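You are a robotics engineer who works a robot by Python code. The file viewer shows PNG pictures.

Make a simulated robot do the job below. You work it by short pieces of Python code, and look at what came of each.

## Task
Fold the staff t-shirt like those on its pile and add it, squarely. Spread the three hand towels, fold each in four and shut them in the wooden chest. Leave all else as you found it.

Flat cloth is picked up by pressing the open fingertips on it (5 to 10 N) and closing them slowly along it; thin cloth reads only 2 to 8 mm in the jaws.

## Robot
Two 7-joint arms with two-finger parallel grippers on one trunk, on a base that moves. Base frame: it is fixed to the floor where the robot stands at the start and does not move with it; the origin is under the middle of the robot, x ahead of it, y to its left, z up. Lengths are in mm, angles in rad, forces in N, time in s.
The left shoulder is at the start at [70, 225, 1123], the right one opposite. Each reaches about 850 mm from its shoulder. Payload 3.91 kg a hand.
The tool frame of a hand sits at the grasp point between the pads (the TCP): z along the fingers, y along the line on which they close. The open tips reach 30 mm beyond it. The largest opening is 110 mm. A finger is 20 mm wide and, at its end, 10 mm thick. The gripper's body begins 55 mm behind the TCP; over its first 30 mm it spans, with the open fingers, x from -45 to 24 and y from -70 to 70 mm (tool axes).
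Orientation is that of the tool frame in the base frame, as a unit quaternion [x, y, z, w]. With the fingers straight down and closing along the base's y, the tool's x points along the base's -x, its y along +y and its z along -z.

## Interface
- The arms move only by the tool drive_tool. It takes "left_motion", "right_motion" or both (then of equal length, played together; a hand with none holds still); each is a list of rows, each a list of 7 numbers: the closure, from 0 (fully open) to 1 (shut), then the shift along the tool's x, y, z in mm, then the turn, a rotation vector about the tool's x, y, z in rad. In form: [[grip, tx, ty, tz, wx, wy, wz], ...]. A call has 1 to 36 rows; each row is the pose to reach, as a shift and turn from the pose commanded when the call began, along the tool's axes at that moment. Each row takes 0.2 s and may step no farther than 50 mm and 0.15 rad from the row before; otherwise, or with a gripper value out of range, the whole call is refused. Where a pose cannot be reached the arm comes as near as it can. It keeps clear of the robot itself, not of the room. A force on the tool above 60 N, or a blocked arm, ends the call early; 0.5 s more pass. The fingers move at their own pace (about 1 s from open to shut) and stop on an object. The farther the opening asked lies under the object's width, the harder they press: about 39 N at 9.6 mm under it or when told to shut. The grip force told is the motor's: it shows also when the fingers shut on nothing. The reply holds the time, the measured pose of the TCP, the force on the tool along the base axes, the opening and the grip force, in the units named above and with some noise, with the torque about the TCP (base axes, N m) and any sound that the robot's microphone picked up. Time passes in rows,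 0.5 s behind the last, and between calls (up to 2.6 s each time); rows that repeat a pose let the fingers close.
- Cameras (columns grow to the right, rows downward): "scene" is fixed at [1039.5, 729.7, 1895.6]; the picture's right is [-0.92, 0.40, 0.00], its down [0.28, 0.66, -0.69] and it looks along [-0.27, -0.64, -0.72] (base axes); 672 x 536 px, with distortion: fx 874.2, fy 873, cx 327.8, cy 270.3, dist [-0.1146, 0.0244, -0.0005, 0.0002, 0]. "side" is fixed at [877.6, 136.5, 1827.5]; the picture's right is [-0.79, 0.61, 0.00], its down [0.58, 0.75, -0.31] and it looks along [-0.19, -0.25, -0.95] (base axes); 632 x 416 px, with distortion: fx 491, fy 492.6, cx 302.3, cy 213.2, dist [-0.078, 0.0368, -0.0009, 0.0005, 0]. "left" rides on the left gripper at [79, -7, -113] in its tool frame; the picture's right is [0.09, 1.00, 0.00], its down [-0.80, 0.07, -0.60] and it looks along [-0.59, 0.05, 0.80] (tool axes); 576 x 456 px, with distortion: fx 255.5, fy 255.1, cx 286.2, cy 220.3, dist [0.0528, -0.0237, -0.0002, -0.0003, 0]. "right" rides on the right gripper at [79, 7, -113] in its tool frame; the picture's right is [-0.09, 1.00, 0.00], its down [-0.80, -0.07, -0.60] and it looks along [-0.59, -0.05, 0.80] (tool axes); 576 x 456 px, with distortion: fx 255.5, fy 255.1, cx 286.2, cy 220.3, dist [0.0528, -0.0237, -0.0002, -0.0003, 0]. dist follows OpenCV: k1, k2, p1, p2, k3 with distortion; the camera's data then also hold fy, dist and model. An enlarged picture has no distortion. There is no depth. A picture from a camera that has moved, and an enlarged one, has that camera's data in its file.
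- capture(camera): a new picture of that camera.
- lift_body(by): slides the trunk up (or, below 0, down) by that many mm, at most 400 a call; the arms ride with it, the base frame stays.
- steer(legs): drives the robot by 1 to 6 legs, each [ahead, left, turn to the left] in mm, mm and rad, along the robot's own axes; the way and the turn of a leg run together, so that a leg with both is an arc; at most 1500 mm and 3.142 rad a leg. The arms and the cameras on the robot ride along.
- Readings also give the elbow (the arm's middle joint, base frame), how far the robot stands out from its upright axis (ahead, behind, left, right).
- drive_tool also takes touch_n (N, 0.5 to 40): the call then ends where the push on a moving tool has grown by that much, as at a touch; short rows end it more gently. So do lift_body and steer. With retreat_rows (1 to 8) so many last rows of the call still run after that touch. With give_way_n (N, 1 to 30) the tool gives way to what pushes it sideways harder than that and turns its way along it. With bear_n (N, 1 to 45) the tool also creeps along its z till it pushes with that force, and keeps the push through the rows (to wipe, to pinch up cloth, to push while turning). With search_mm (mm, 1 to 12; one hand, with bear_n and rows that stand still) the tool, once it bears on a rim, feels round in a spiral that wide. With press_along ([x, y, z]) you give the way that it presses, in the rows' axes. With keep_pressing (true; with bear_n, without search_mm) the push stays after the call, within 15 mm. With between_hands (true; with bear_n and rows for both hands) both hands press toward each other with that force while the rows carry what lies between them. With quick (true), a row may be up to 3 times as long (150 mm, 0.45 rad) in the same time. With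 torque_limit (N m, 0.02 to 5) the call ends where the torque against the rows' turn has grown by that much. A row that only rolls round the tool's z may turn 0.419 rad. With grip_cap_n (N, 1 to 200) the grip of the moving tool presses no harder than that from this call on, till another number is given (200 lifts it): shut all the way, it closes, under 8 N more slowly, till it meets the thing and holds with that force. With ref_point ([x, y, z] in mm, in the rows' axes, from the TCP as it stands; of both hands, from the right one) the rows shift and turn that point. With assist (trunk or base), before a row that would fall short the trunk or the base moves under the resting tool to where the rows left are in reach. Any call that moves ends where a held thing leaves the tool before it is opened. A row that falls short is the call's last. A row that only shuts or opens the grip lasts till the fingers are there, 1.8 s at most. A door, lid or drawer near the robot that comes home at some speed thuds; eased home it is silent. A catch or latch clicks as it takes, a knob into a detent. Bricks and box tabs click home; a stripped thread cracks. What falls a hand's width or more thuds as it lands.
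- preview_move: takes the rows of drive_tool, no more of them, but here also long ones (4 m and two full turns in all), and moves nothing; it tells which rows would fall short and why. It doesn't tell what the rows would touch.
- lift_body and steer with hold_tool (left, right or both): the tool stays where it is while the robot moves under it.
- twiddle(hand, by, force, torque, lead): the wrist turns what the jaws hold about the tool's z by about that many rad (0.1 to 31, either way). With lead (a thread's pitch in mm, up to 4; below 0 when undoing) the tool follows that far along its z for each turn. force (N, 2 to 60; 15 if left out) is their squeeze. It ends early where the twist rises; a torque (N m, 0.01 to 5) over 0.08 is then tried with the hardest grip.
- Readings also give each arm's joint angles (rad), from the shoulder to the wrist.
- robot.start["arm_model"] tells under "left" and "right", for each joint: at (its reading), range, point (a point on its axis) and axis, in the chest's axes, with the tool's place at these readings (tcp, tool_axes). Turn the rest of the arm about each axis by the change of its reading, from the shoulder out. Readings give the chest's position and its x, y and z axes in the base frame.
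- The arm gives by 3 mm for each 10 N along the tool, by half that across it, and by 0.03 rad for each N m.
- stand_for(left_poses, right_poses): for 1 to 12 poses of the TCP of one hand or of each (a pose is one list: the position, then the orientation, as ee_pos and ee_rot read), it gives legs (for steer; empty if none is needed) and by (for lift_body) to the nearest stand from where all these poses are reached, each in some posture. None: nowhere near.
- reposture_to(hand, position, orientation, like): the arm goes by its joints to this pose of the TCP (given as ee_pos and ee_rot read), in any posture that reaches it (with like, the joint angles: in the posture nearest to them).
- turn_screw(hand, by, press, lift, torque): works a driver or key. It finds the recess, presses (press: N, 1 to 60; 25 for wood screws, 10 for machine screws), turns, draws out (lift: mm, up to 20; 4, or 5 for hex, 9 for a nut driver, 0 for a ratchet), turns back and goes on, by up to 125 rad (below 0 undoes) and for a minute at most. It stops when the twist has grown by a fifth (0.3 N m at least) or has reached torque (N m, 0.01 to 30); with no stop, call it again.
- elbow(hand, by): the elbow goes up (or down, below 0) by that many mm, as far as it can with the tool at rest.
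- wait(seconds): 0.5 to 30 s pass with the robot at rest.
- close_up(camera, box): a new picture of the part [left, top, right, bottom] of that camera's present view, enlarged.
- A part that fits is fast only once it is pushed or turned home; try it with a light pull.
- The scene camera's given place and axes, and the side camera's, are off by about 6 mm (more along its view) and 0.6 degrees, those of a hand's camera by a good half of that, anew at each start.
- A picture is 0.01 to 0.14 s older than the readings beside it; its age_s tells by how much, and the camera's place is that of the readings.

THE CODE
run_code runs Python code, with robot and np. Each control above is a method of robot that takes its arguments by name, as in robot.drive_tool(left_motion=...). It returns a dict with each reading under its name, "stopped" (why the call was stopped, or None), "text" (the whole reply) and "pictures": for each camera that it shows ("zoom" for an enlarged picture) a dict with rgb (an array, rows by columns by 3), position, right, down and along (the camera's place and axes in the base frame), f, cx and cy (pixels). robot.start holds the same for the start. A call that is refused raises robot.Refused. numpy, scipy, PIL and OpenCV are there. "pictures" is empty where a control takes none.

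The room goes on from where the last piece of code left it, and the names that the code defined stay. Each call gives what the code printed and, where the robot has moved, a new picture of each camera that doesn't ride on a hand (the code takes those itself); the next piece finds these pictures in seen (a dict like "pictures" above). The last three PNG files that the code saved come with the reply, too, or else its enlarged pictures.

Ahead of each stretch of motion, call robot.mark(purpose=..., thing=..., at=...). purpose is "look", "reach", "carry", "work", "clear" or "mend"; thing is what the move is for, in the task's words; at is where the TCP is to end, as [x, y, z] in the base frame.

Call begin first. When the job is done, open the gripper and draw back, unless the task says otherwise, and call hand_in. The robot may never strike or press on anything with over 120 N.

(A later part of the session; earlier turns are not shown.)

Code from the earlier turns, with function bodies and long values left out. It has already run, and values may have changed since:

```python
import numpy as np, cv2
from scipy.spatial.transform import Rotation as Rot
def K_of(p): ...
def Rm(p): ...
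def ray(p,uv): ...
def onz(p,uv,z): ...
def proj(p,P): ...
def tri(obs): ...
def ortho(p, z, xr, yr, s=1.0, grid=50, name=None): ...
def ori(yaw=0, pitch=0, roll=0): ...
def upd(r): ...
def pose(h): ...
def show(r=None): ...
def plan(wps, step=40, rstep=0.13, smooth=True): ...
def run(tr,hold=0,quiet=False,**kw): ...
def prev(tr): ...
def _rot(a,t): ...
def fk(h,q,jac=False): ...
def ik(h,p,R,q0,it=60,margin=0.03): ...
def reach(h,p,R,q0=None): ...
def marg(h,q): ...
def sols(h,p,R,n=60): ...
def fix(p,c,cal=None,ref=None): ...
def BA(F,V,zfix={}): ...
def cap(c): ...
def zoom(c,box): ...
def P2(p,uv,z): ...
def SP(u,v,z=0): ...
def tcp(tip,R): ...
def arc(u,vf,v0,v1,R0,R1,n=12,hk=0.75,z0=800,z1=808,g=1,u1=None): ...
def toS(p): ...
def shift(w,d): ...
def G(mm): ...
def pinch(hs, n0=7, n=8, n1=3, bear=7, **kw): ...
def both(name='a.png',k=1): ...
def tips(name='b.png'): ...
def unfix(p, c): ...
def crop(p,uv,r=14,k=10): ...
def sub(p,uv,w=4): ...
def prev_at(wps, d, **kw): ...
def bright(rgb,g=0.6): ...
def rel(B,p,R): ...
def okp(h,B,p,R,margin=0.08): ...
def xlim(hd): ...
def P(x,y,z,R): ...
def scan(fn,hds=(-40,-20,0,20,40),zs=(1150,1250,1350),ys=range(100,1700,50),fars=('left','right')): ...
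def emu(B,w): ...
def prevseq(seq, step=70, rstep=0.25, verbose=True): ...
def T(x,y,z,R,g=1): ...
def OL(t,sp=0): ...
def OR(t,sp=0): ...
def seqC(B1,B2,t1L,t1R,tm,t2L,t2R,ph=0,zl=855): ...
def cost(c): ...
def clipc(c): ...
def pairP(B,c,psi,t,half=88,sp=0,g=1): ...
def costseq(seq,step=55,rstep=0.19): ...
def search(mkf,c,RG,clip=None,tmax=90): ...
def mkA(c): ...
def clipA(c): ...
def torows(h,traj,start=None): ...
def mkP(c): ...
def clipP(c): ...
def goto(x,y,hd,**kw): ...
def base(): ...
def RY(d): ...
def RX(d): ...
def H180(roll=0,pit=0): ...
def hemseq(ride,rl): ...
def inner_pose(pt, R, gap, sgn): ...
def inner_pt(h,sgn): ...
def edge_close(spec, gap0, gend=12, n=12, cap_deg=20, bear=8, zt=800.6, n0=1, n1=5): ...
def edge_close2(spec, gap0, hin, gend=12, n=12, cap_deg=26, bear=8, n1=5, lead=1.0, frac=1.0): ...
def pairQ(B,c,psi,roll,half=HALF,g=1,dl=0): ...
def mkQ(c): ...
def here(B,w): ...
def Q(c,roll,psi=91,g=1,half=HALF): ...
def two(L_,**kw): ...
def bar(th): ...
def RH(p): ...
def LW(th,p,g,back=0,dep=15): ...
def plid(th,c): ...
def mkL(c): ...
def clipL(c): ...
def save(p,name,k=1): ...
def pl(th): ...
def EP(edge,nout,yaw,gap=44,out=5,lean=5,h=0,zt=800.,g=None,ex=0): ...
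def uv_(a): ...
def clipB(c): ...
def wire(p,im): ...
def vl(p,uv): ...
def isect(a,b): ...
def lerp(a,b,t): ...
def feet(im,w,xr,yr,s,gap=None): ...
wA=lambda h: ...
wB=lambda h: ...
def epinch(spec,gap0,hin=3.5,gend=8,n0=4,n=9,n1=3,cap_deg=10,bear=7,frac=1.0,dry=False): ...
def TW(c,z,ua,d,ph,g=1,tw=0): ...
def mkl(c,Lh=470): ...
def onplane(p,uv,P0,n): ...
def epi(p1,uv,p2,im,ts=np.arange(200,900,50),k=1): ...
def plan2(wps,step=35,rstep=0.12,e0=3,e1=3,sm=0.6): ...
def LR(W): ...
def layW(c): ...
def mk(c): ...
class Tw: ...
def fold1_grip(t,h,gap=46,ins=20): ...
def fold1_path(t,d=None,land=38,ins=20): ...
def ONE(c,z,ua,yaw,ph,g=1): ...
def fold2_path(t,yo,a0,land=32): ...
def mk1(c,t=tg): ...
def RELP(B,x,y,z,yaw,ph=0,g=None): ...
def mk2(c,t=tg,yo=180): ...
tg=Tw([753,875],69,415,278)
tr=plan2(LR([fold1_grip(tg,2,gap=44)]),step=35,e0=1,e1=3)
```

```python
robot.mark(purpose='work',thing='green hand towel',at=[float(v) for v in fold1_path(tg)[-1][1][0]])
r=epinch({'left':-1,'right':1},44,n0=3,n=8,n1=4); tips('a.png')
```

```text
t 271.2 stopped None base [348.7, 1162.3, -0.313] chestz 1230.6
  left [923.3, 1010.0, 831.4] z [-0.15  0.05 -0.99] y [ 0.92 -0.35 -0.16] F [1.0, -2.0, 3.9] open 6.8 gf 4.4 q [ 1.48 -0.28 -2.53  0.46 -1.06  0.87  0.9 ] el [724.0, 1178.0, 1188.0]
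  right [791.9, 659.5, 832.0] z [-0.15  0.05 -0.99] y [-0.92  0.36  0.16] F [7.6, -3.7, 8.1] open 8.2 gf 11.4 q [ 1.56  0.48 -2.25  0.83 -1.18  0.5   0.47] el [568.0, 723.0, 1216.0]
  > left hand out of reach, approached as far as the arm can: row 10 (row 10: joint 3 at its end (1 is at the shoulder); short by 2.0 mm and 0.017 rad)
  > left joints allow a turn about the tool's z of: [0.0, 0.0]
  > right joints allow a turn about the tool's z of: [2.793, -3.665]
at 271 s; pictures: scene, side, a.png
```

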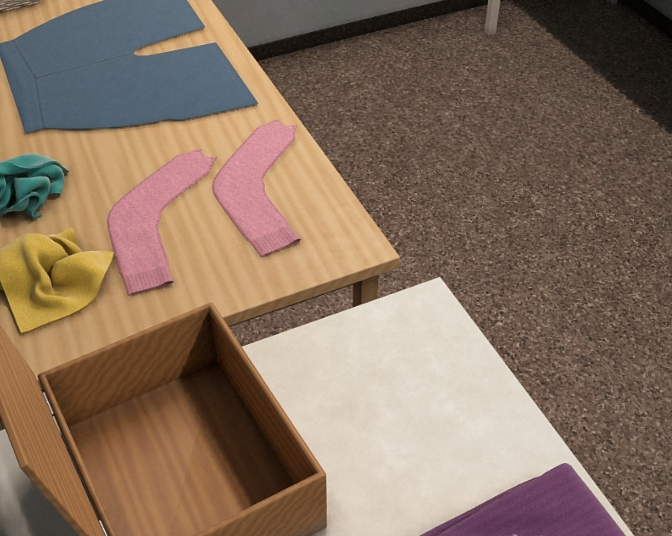

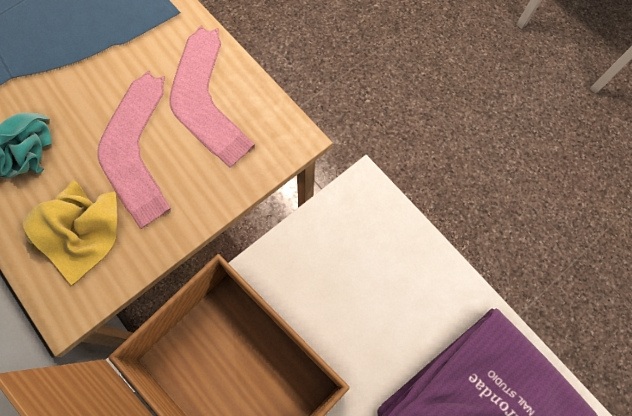

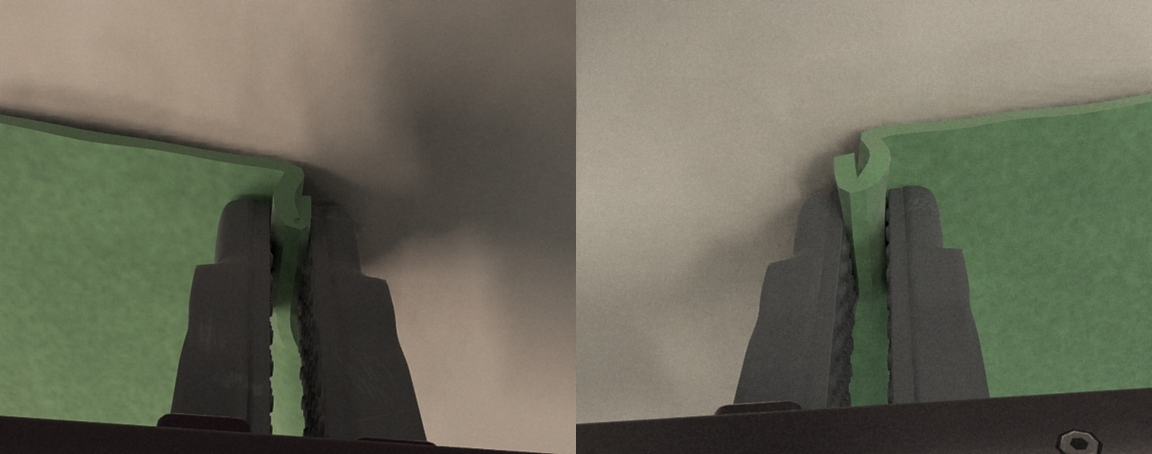

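```python
r=upd(robot.drive_tool(left_motion=[[1,0,0,0,0,0,0]],right_motion=[[1,0,0,0,0,0,0]])); print(r['left_opening'],r['right_opening'],r['left_gripper_force'],r['right_gripper_force'])
pL,RL=pose('left'); pR,RR=pose('right'); d=np.linalg.norm((pL-pR)[:2]); print(d)
W=fold1_path(tg,d=d,land=44)
tr=plan2(LR(W),step=26,e0=2,e1=3)
if 'every row' in prev(tr)['text']:
    r=run(tr); a,b=both('a.png',1.3); tips('b.png')
```

```text
6.8 8.2 4.0 11.5
374.2624881015996
15 rows: every row is in reach
t 280.4 stopped None base [348.7, 1162.3, -0.313] chestz 1230.6
  left [721.0, 1089.4, 845.9] z [ 0.41 -0.16 -0.9 ] y [ 0.84 -0.32  0.44] F [0.0, 1.4, 0.9] open 4.1 gf 38.7 q [ 1.59  0.27 -2.12  2.09 -1.14 -0.69  1.72] el [783.0, 1324.0, 1227.0]
  right [582.0, 740.1, 845.4] z [ 0.4  -0.15 -0.91] y [-0.84  0.33 -0.43] F [3.0, -2.5, -1.4] open 7.1 gf 9.2 q [ 1.54  1.65 -2.2   2.3  -0.59 -0.63  0.37] el [248.0, 641.0, 1219.0]
  > left joints allow a turn about the tool's z of: [5.061, -1.396]
  > right joints allow a turn about the tool's z of: [2.618, -3.316]
at 280 s; pictures: scene, side, a.png, b.png
```

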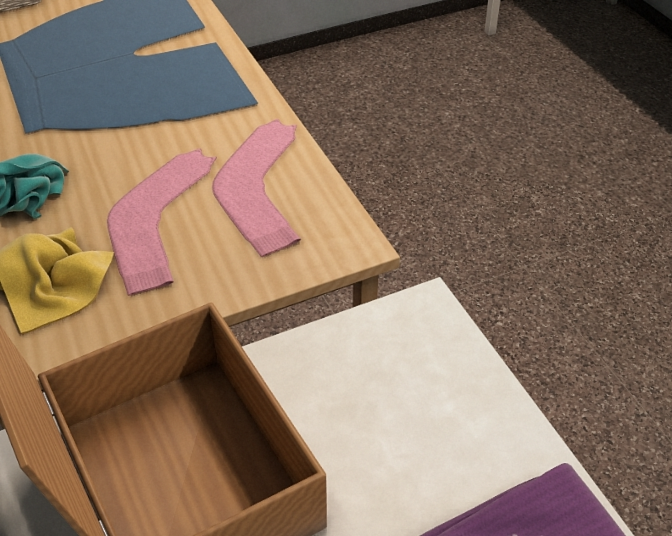

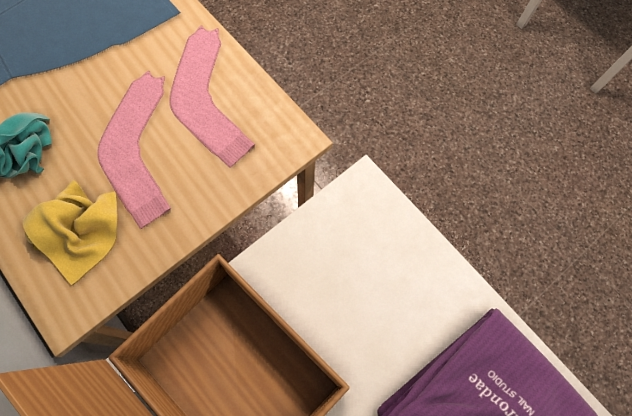

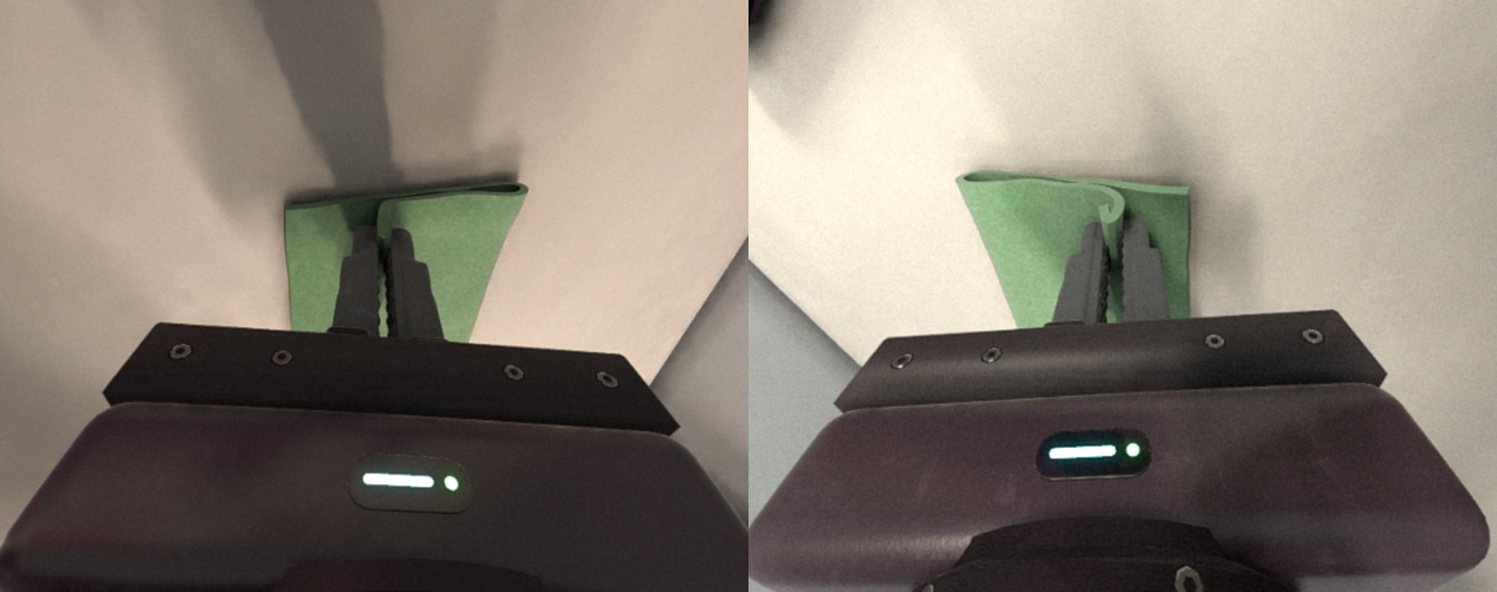

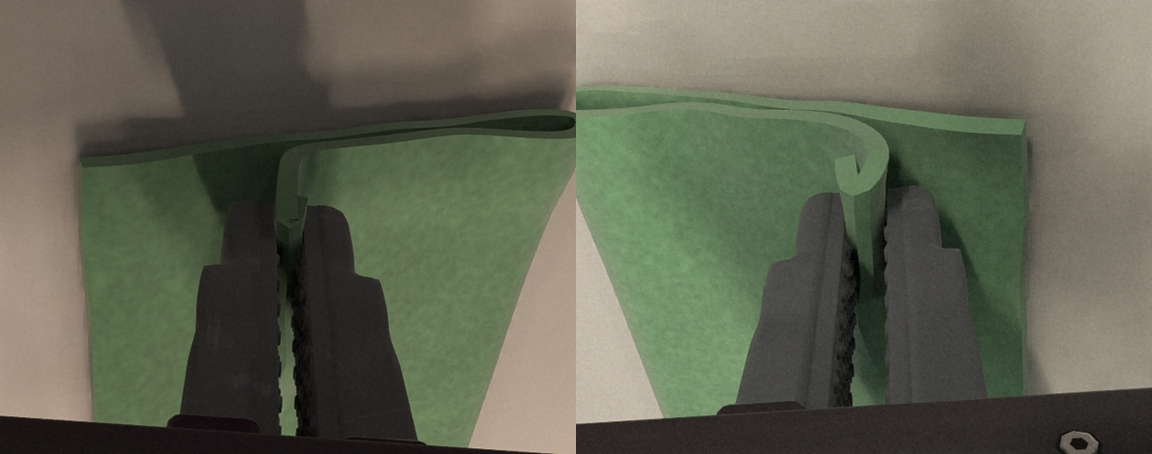

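```python
def tc(t,P): P=np.atleast_2d(P)[:,:2]-t.c; return np.c_[P@t.f,P@t.u].round(1)
print('left fold',tc(tg,onz(a,np.array([528,188])/1.3,808)),'near',tc(tg,onz(a,np.array([285,209])/1.3,804)))
print('right fold',tc(tg,onz(b,np.array([956-749,178])/1.3,808)),'near',tc(tg,onz(b,np.array([1190-749,192])/1.3,804)))
for h in('left','right'):
    p,R=pose(h); print(tc(tg,p+R.apply([0,0,30])),(p+R.apply([0,0,30]))[2])
```

```text
left fold [[ 10.7 204.8]] near [[-133.8  205. ]]
right fold [[  11.6 -208. ]] near [[-129.8 -209.9]]
[[-93.5 188.6]] 818.9461349066943
[[ -98.5 -187.2]] 818.2446046877155
at 280 s; pictures: none, as the robot has not moved
```

```python
def relseq(h,ua,pull=0,z0=None,up=True,gs=(8,20,30,36,40,44),sweep=22,ph1=None):
    """release: ua = direction toward the cloth; hand sweeps the other way and rises"""
    p,R=pose(h); tip=p+R.apply([0,0,30]); u=np.r_[uv_(ua),0]; v=np.r_[uv_(ua+90),0]
    ph=np.degrees(np.arctan2(R.apply([0,0,1])@u,-R.apply([0,0,1])[2])); z0=tip[2] if z0 is None else z0
    out=[]
    def w(back,z,dph,g): 
        RR=Rot.from_rotvec(v*np.radians(dph))*R; t=tip-u*(pull+back); t[2]=z; return (tcp(t,RR),RR,g)
    out+=[w(-pull/2,lerp(tip[2],z0,0.5),0,1),w(0,z0,0,1)] if abs(pull)>0 or True else []
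    out+=[w(0,z0,0,G(gs[0])),w(3,z0,0,G(gs[1])),w(sweep*0.55,z0+5,1,G(gs[2])),w(sweep,z0+26,4,G(gs[3]))]
    if up: out+=[w(sweep,z0+65,ph*0.4,G(gs[4])),w(sweep*0.5,z0+105,ph*0.65,G(gs[5])),w(-5,z0+135,ph*0.9,G(gs[5]))]
    return out
tr={'left':relseq('left',tg.fa,10,818),'right':relseq('right',tg.fa,1,818)}
if 'every row' in prev(tr)['text']:
    r=run({h:t[:2] for h,t in tr.items()},quiet=True) if False else None
    r=run(tr); a,b=both('a.png',1.3)
    za_=zoom('left',[190,50,430,240]); zb_=zoom('right',[146,50,386,240]); save(np.hstack([za_['rgb'],zb_['rgb']]),'b.png',1.3)
```

```text
9 rows: every row is in reach
t 283.3 stopped None base [348.7, 1162.3, -0.313] chestz 1229.8
  left [726.9, 1085.8, 983.3] z [ 0.04 -0.01 -1.  ] y [ 0.93 -0.36  0.04] F [-2.9, -1.4, -0.1] open 44.2 gf 0.1 q [ 1.98  0.38 -1.92  2.06 -1.23  0.19  1.6 ] el [765.0, 1361.0, 1336.0]
  right [595.2, 734.3, 983.0] z [ 0.05 -0.01 -1.  ] y [-0.93  0.36 -0.05] F [0.7, -1.5, -2.6] open 43.5 gf 0.0 q [ 2.28  1.38 -2.26  2.23 -1.46  0.06  0.87] el [317.0, 628.0, 1267.0]
  > left joints allow a turn about the tool's z of: [4.887, -1.396]
  > right joints allow a turn about the tool's z of: [2.094, -3.84]
at 283 s; pictures: scene, side, a.png, b.png
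```

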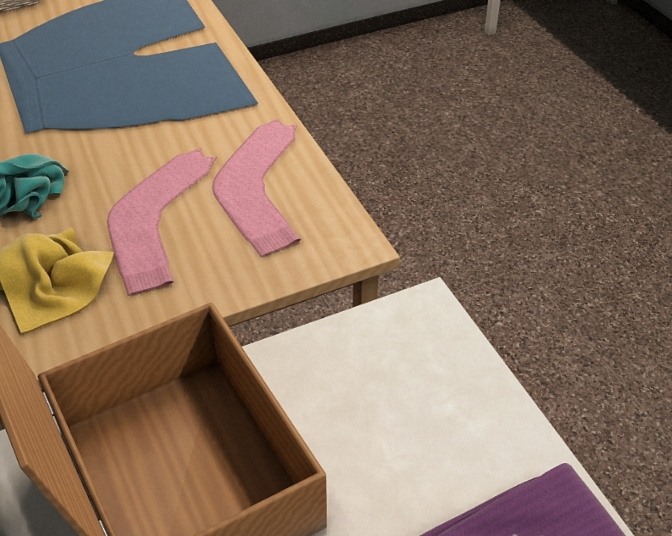

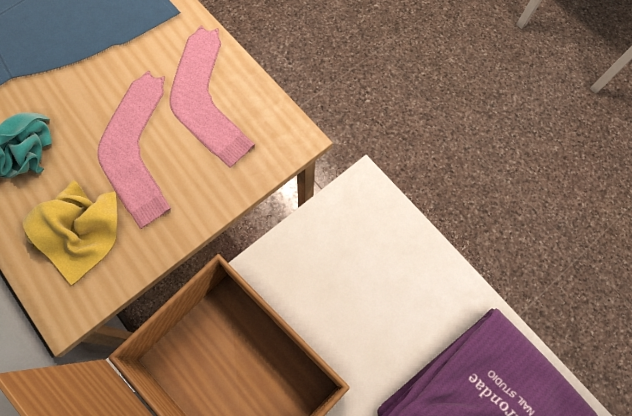

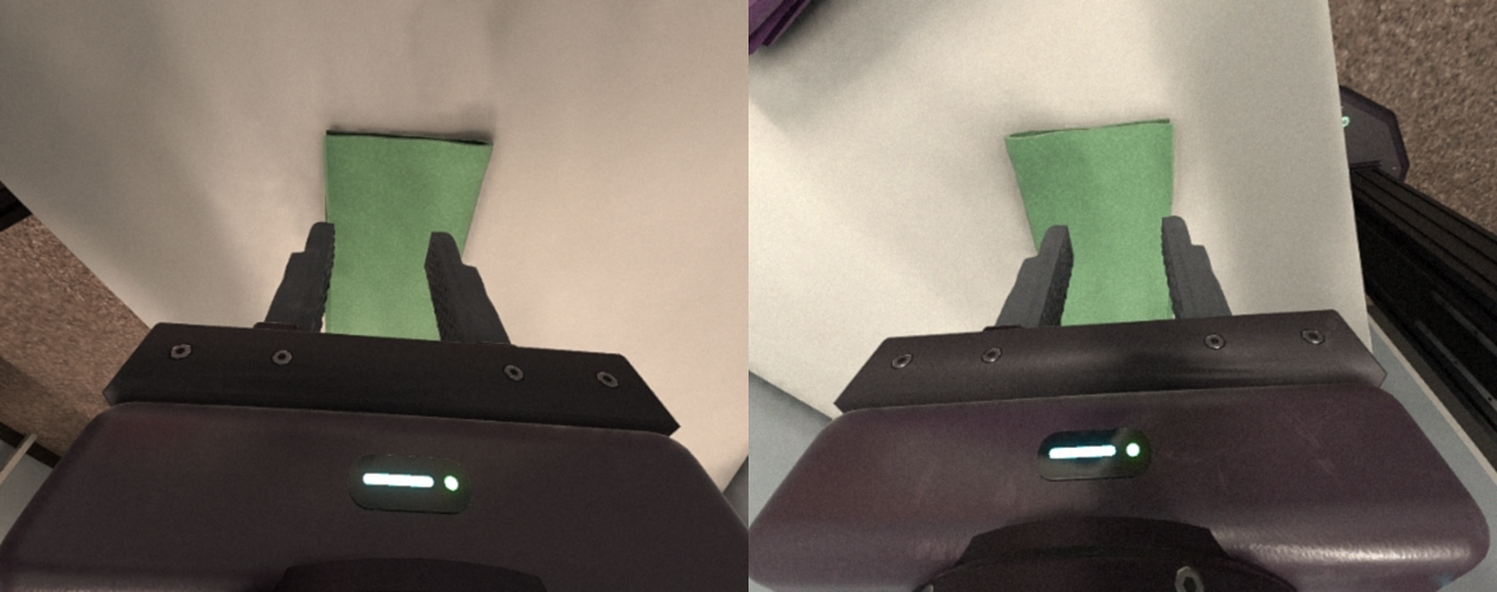

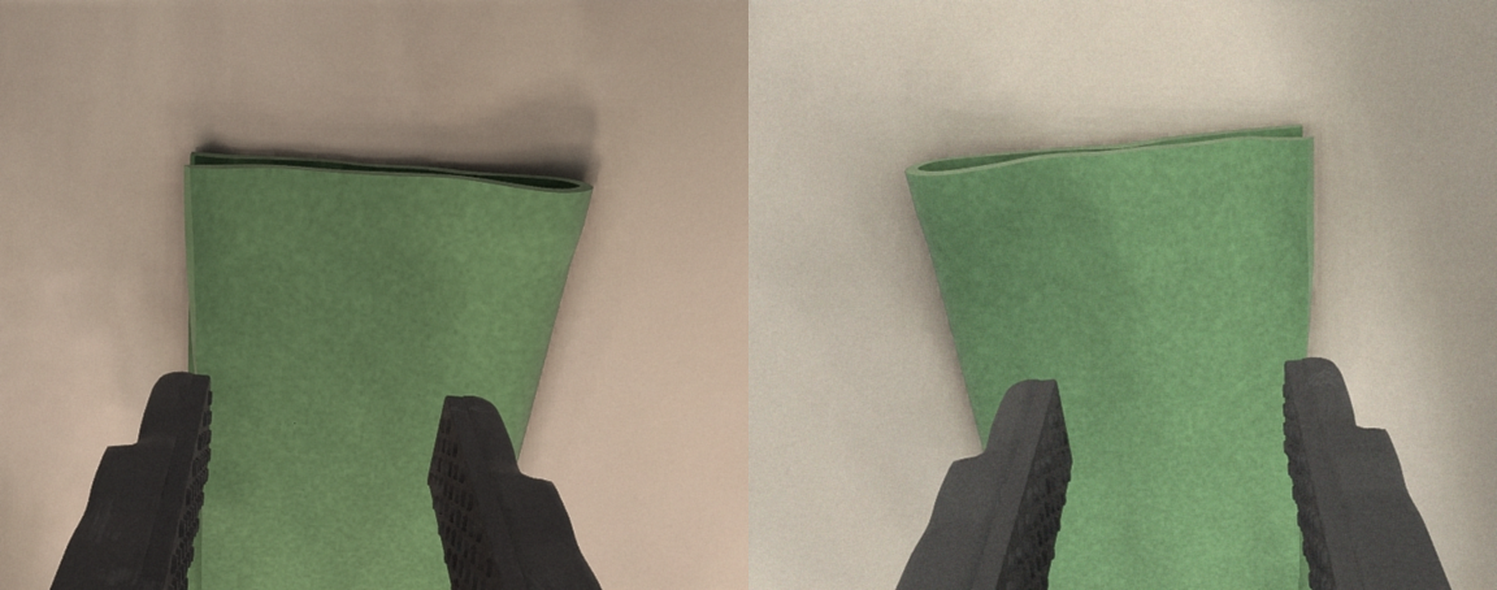

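```python
print(tc(tg,onz(za_,np.array([[190,166],[593,187]])/1.3,809)),tc(tg,onz(zb_,np.array([[1313-749,138],[905-749,172]])/1.3,809)))
B=base(); a0=-64; 
def g2(t,h,a0,end,gap=54): return EP(t.pt(a0,end),t.u,t.fa+180,gap=gap,lean=8,h=h)
PL=RELP(B,430,390,1010,-90,0,G(44))
pR,RR=pose('right'); pL,RL=pose('left')
h1=g2(tg,110,a0,205)
tr=plan2({'right':[(lerp(pR,h1[0],0.5)+[0,0,10],ori(tg.fa+135),G(50)),h1],'left':[(lerp(pL,PL[0],0.75),ori(tg.fa-90),G(44)),PL]},step=42,rstep=0.135,e0=2,e1=2)
robot.mark(purpose='reach',thing='green hand towel',at=[float(v) for v in g2(tg,0,a0,205)[0]])
if 'every row' in prev(tr)['text']:
    r=run(tr); a,b=both('a.png',1.3)
    xr=(650,880); yr=(960,1170)
    save(np.hstack([feet(ortho(p_,809,xr,yr,3,25),g2(tg,0,a0,205),xr,yr,3) for p_ in(za_,zoom('right',[170,40,410,230]))]),'b.png')
```

```text
[[-134.7  204.3]
 [   2.   208. ]] [[-133.7 -209.5]
 [   4.2 -209.3]]
15 rows: every row is in reach
t 287.5 stopped None base [348.7, 1162.3, -0.313] chestz 1230.1
  left [875.7, 1399.3, 1039.0] z [-0. -0. -1.] y [ 0.95 -0.3  -0.  ] F [-0.2, 1.1, 0.7] open 44.2 gf 0.1 q [ 2.5   1.17 -2.46  1.88 -1.47  0.3   0.57] el [651.0, 1585.0, 1324.0]
  right [762.0, 1072.4, 943.5] z [-0.06 -0.13 -0.99] y [-0.36 -0.92  0.14] F [1.3, -2.2, -3.0] open 52.7 gf 0.1 q [ 1.96 -0.1  -2.07  1.58 -1.17  0.4   0.13] el [626.0, 886.0, 1333.0]
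  > left joints allow a turn about the tool's z of: [3.491, -2.443]
  > right joints allow a turn about the tool's z of: [2.967, -2.094]
at 287 s; pictures: scene, side, a.png, b.png
```

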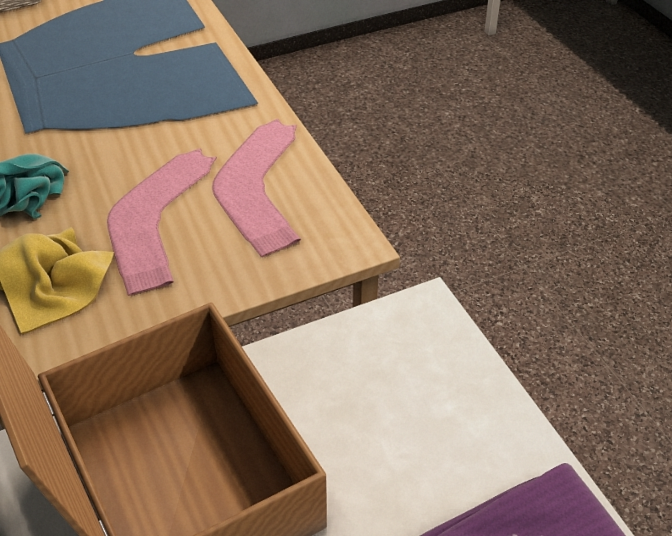

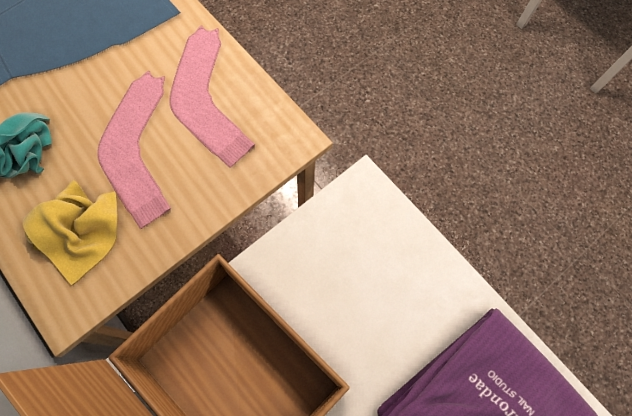

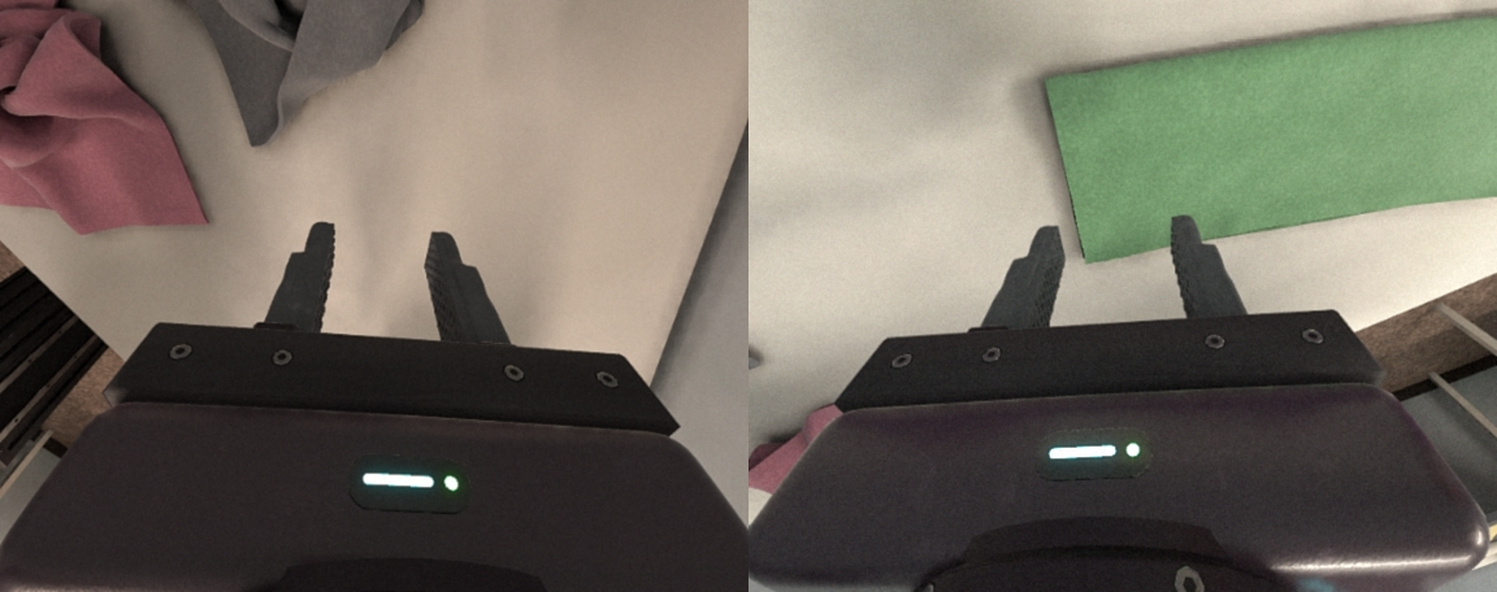

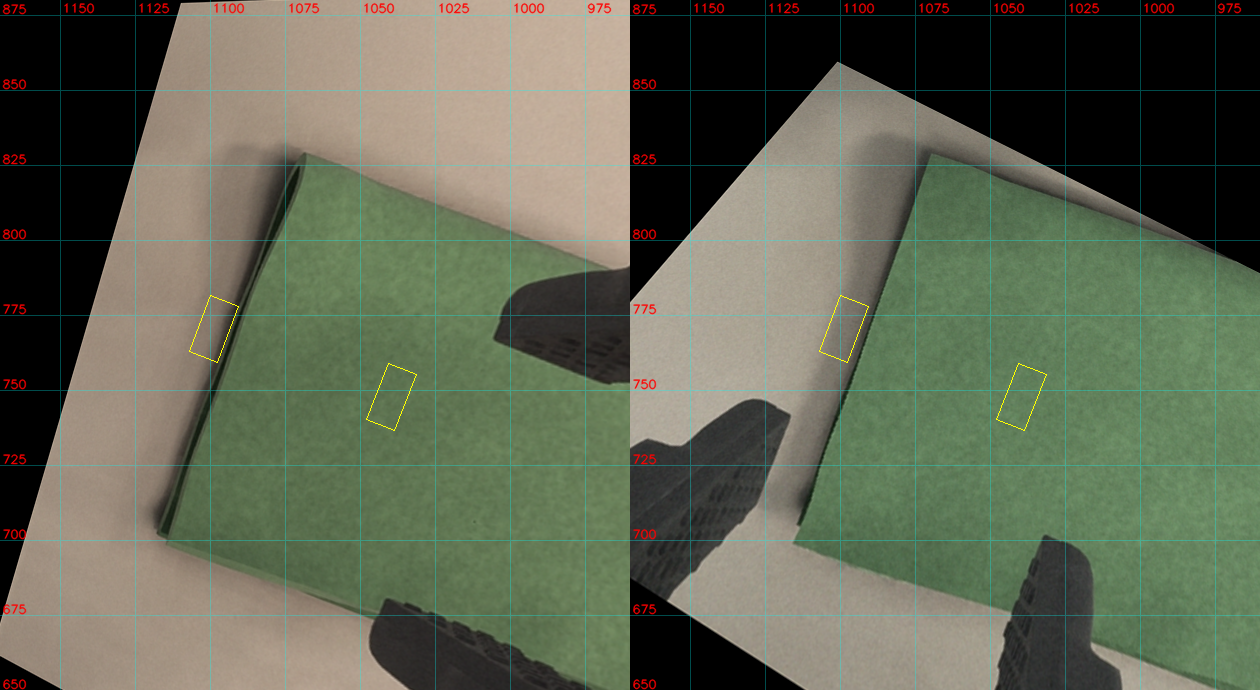

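```python
zp1=zoom('left',[0,0,220,190]); zgr1=zoom('left',[140,0,340,130])
def g2(t,h,a0,end,gap=54): return EP(t.pt(a0,end),t.u,t.fa+180,gap=gap,lean=6,h=h)
tr=plan2({'right':[g2(tg,3,a0,206)]},step=35,e0=1,e1=3)
if 'every row' in prev(tr)['text']:
    r=run(tr,quiet=True)
    epinch({'right':1},54,hin=6,gend=14,cap_deg=15,dry=True)
    robot.mark(purpose='work',thing='green hand towel',at=[float(v) for v in fold2_path(tg,180,a0)[-1][0]])
    r=epinch({'right':1},54,hin=6,gend=14,cap_deg=15,n0=3,n=9,n1=3,bear=8)
    save(zoom('right',[150,60,410,266]),'a.png',1.5); save(np.hstack([zp1['rgb'],bright(zgr1['rgb'],0.7)]),'b.png',1.3)
```

```text
6 rows: every row is in reach
every row is in reach
t 297.6 stopped None base [348.7, 1162.3, -0.313] chestz 1230.8
  left [875.1, 1399.8, 1038.4] z [-0. -0. -1.] y [ 0.95 -0.3  -0.  ] F [-0.8, -0.4, 1.7] open 44.2 gf 0.1 q [ 2.5   1.17 -2.47  1.87 -1.47  0.3   0.57] el [651.0, 1585.0, 1324.0]
  right [755.0, 1057.6, 833.3] z [-0.09 -0.24 -0.97] y [-0.34 -0.9   0.26] F [-0.6, -2.2, 9.0] open 8.5 gf 27.2 q [ 1.69 -0.24 -2.23  1.37 -1.18  0.26  0.07] el [646.0, 920.0, 1253.0]
  > right joints allow a turn about the tool's z of: [2.967, -1.222]
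at 298 s; pictures: scene, side, a.png, b.png
```

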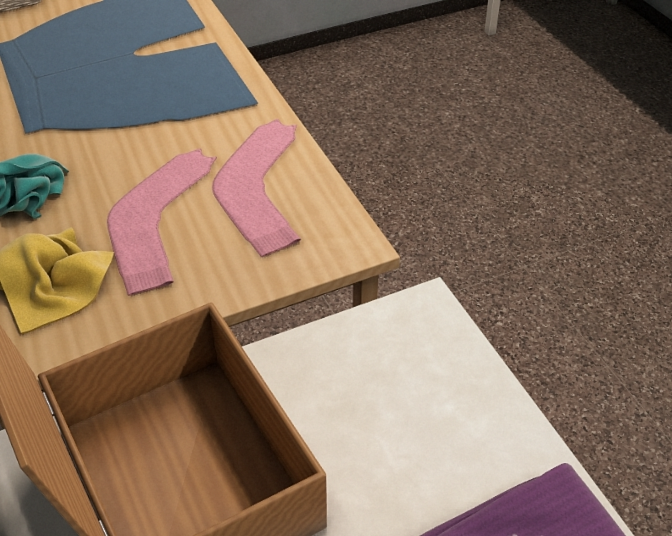

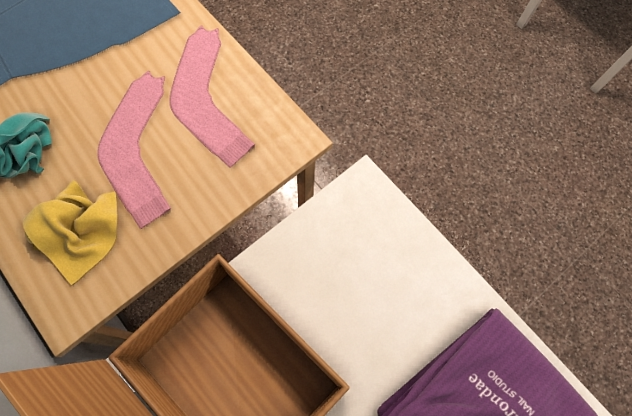

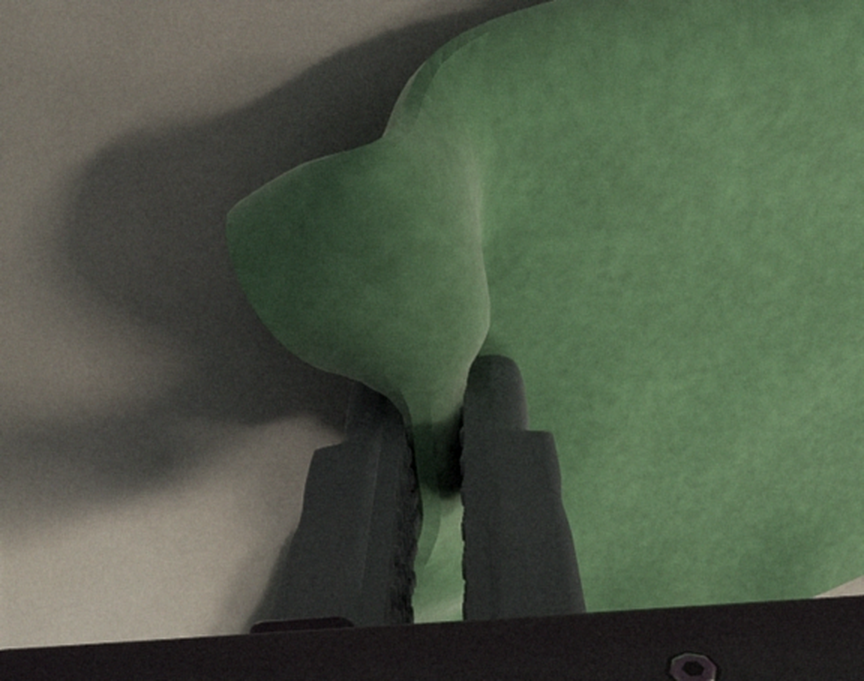

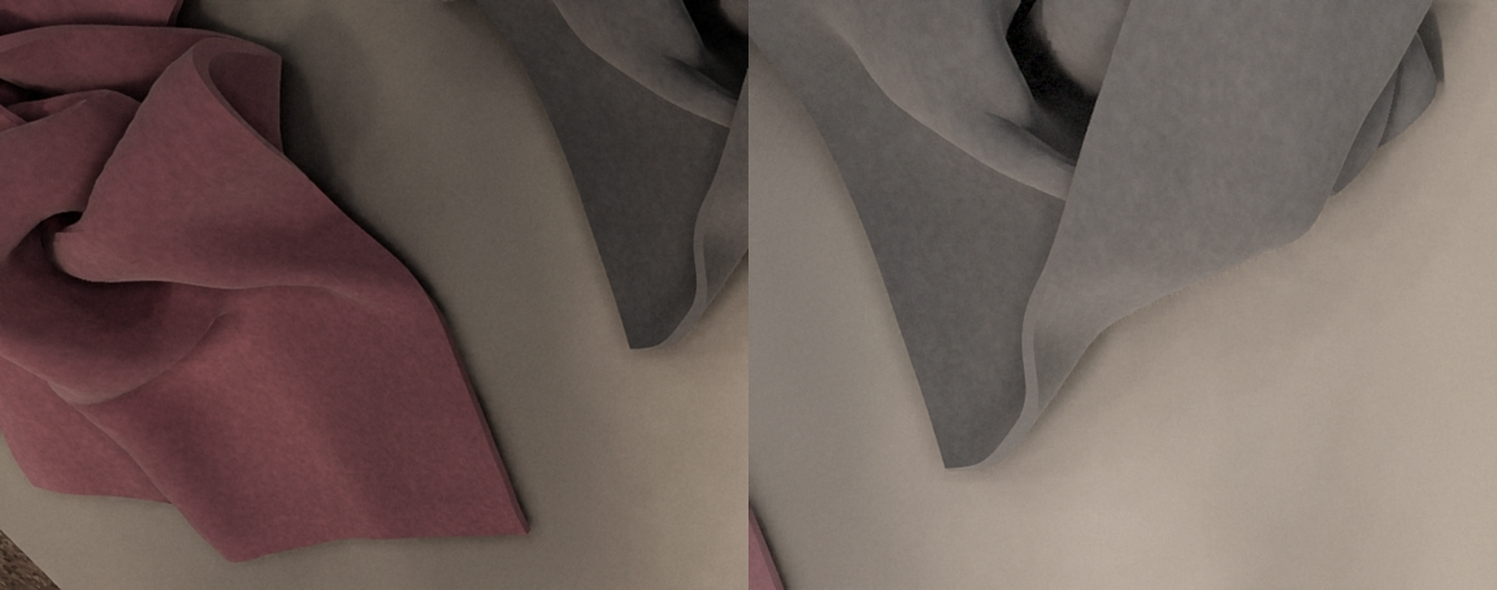

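```python
def fold2_path(t,yo,a0,land=55,end=None):
    l=t.L/2; end=-l if end is None else end
    return [ONE(t.pt(a0,b),800+z,t.ua,t.fa+yo,ph) for b,z,ph in((l-58,30,-13),(l*0.42,112,-2),(-5,148,12),(-l*0.45,108,23),(end+land+12,48,27),(end+land,30,27))]
tr=plan2({'right':fold2_path(tg,180,a0,55,-209.5)},step=28,e0=2,e1=3)
if 'every row' in prev(tr)['text']:
    r=run(tr); a,b=both('a.png',1.3); zr=zoom('right',[60,30,400,280]); save(zr,'b.png',2)
```

```text
19 rows: every row is in reach
t 302.5 stopped None base [348.7, 1162.3, -0.313] chestz 1229.1
  left [875.2, 1398.6, 1038.9] z [-0. -0. -1.] y [ 0.95 -0.3  -0.  ] F [-1.3, -0.3, 1.5] open 44.2 gf 0.1 q [ 2.5   1.17 -2.47  1.87 -1.47  0.3   0.56] el [651.0, 1585.0, 1322.0]
  right [632.3, 741.3, 851.7] z [ 0.17  0.43 -0.89] y [-0.32 -0.83 -0.46] F [1.4, -1.9, -2.0] open 8.2 gf 25.0 q [ 1.69  1.37 -2.18  1.84 -0.86  0.31 -1.05] el [330.0, 625.0, 1227.0]
  > right joints allow a turn about the tool's z of: [4.014, -1.92]
at 303 s; pictures: scene, side, a.png, b.png
```

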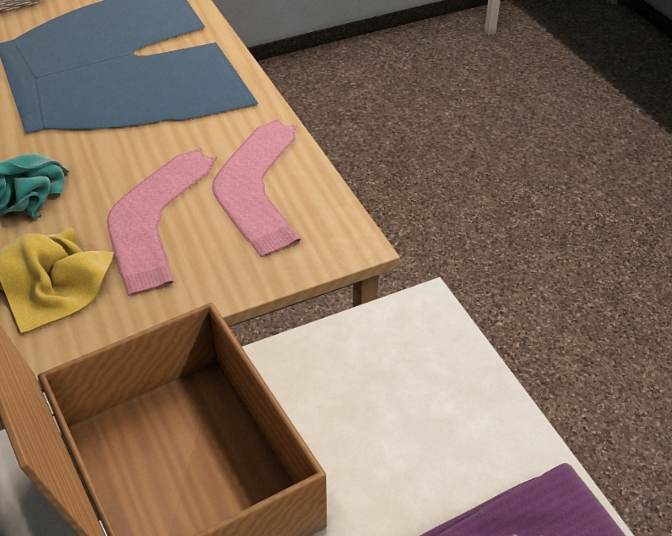

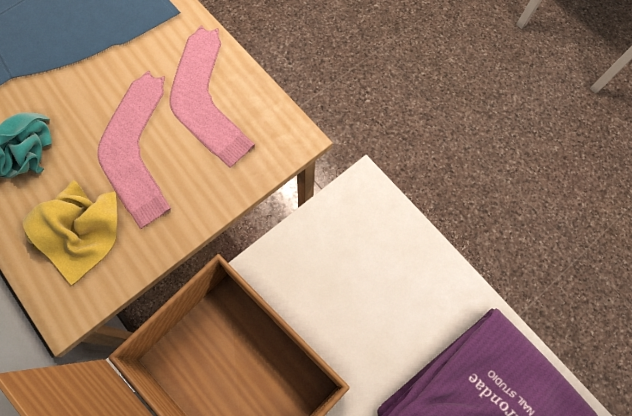

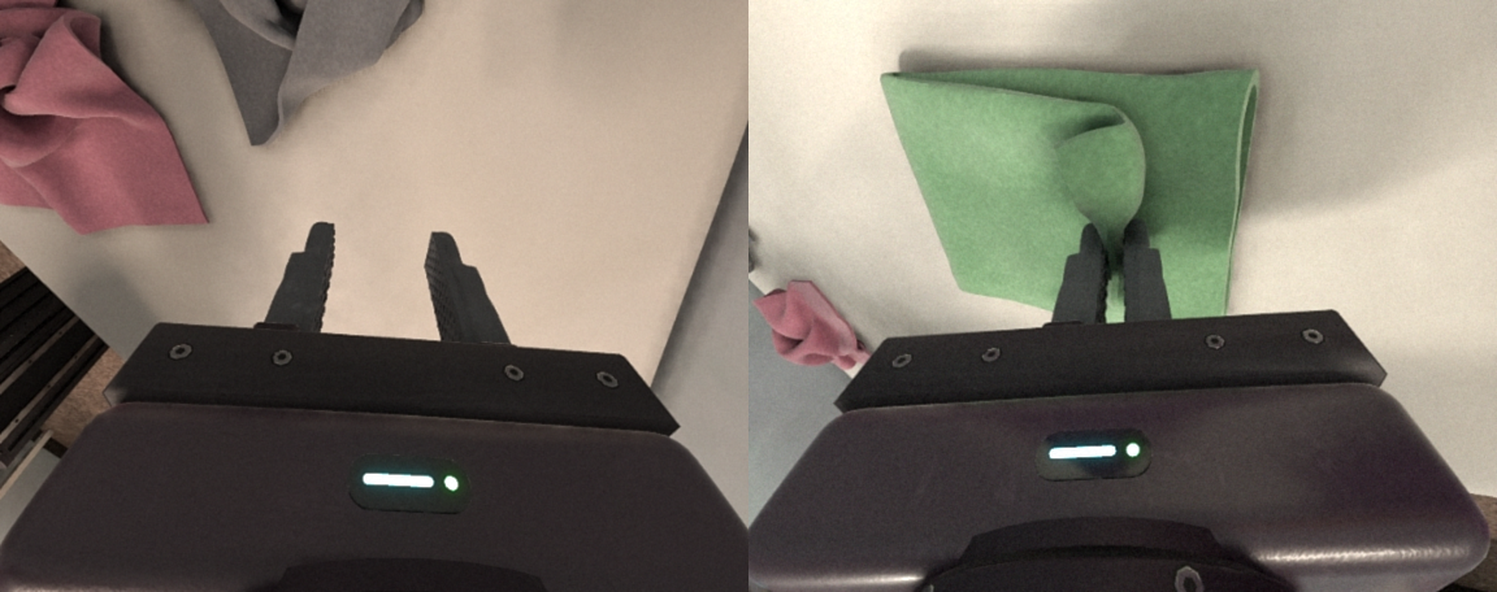

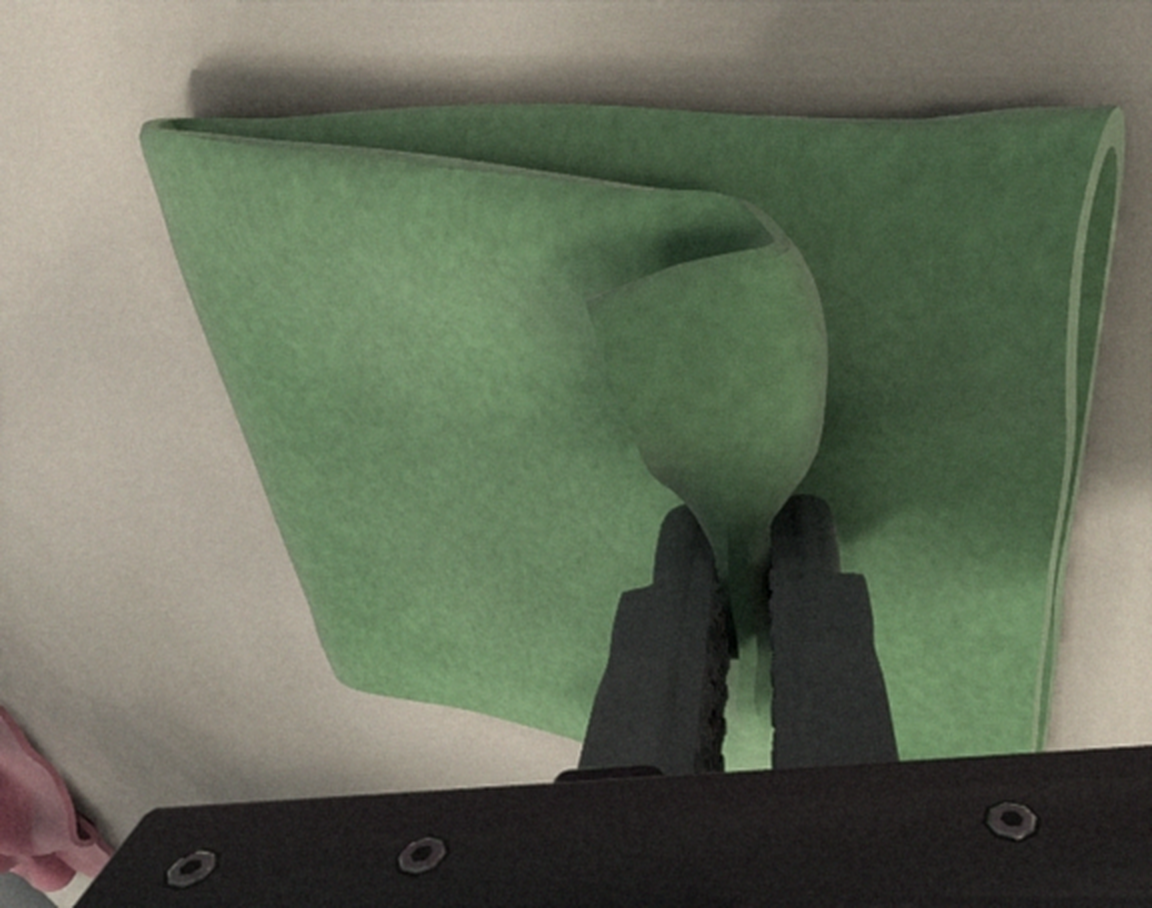

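```python
print('spine',tc(tg,onz(zr,np.array([[142,130],[240,420],[335,675]])/2,813)),tc(tg,onz(zr,np.array([[142,130],[240,420],[335,675]])/2,820)))
print('end',tc(tg,onz(zr,np.array([[1120,130],[1075,450],[1040,745]])/2,805)))
print('top far edge',tc(tg,onz(zr,np.array([[400,155],[700,190]])/2,822)),'low far edge',tc(tg,onz(zr,np.array([[500,105],[900,120]])/2,806)))
print('near edge',tc(tg,onz(zr,np.array([[400,698],[570,738]])/2,817)))
```

```text
spine [[   8.6   -5.3]
 [ -57.3    7. ]
 [-145.5   18.6]] [[   9.   -16.7]
 [ -53.6   -5.1]
 [-137.3    6. ]]
end [[  -0.3 -206.3]
 [ -45.6 -205.7]
 [-110.1 -206.1]]
top far edge [[   2.6  -90. ]
 [  -3.8 -150. ]] low far edge [[   7.8 -100.8]
 [   2.2 -175.6]]
near edge [[-142.1  -17.3]
 [-137.   -84.8]]
at 303 s; pictures: none, as the robot has not moved
```

```python
tr={'right':relseq('right',tg.ua,4,826,gs=(14,26,34,38,44,50),sweep=44)}
tr['right']=tr['right'][1:]
p,R=pose('right')
def rs(back,z,ph,g,pull=4): return ONE(tg.pt(a0,-154.5-pull-back),z,tg.ua,tg.fa+180,ph,g)
tr={'right':[rs(0,827,30,1),rs(0,826,31,G(14)),rs(2,826,31,G(24)),rs(10,826,30,G(30)),rs(24,827,29,G(32)),rs(40,830,27,G(34)),rs(52,848,23,G(40)),rs(50,885,17,G(48)),rs(30,920,11,G(56)),rs(0,945,5,G(62))]}
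if 'every row' in prev(tr)['text']:
    r=run(tr); zr=zoom('right',[100,0,420,260]); save(zr,'b.png',2)
```

```text
10 rows: every row is in reach
t 305.0 stopped None base [348.7, 1162.4, -0.313] chestz 1229.5
  left [875.8, 1399.9, 1037.6] z [-0. -0. -1.] y [ 0.95 -0.3  -0.  ] F [-1.2, -0.2, 1.2] open 44.2 gf 0.0 q [ 2.5   1.18 -2.47  1.87 -1.47  0.3   0.56] el [651.0, 1585.0, 1323.0]
  right [636.2, 747.8, 974.9] z [ 0.03  0.08 -1.  ] y [-0.36 -0.93 -0.08] F [1.2, 0.3, -1.6] open 61.9 gf 0.0 q [ 1.99  1.27 -2.01  2.08 -1.41  0.14 -0.72] el [357.0, 626.0, 1265.0]
  > right joints allow a turn about the tool's z of: [3.665, -2.269]
at 305 s; pictures: scene, side, b.png
```

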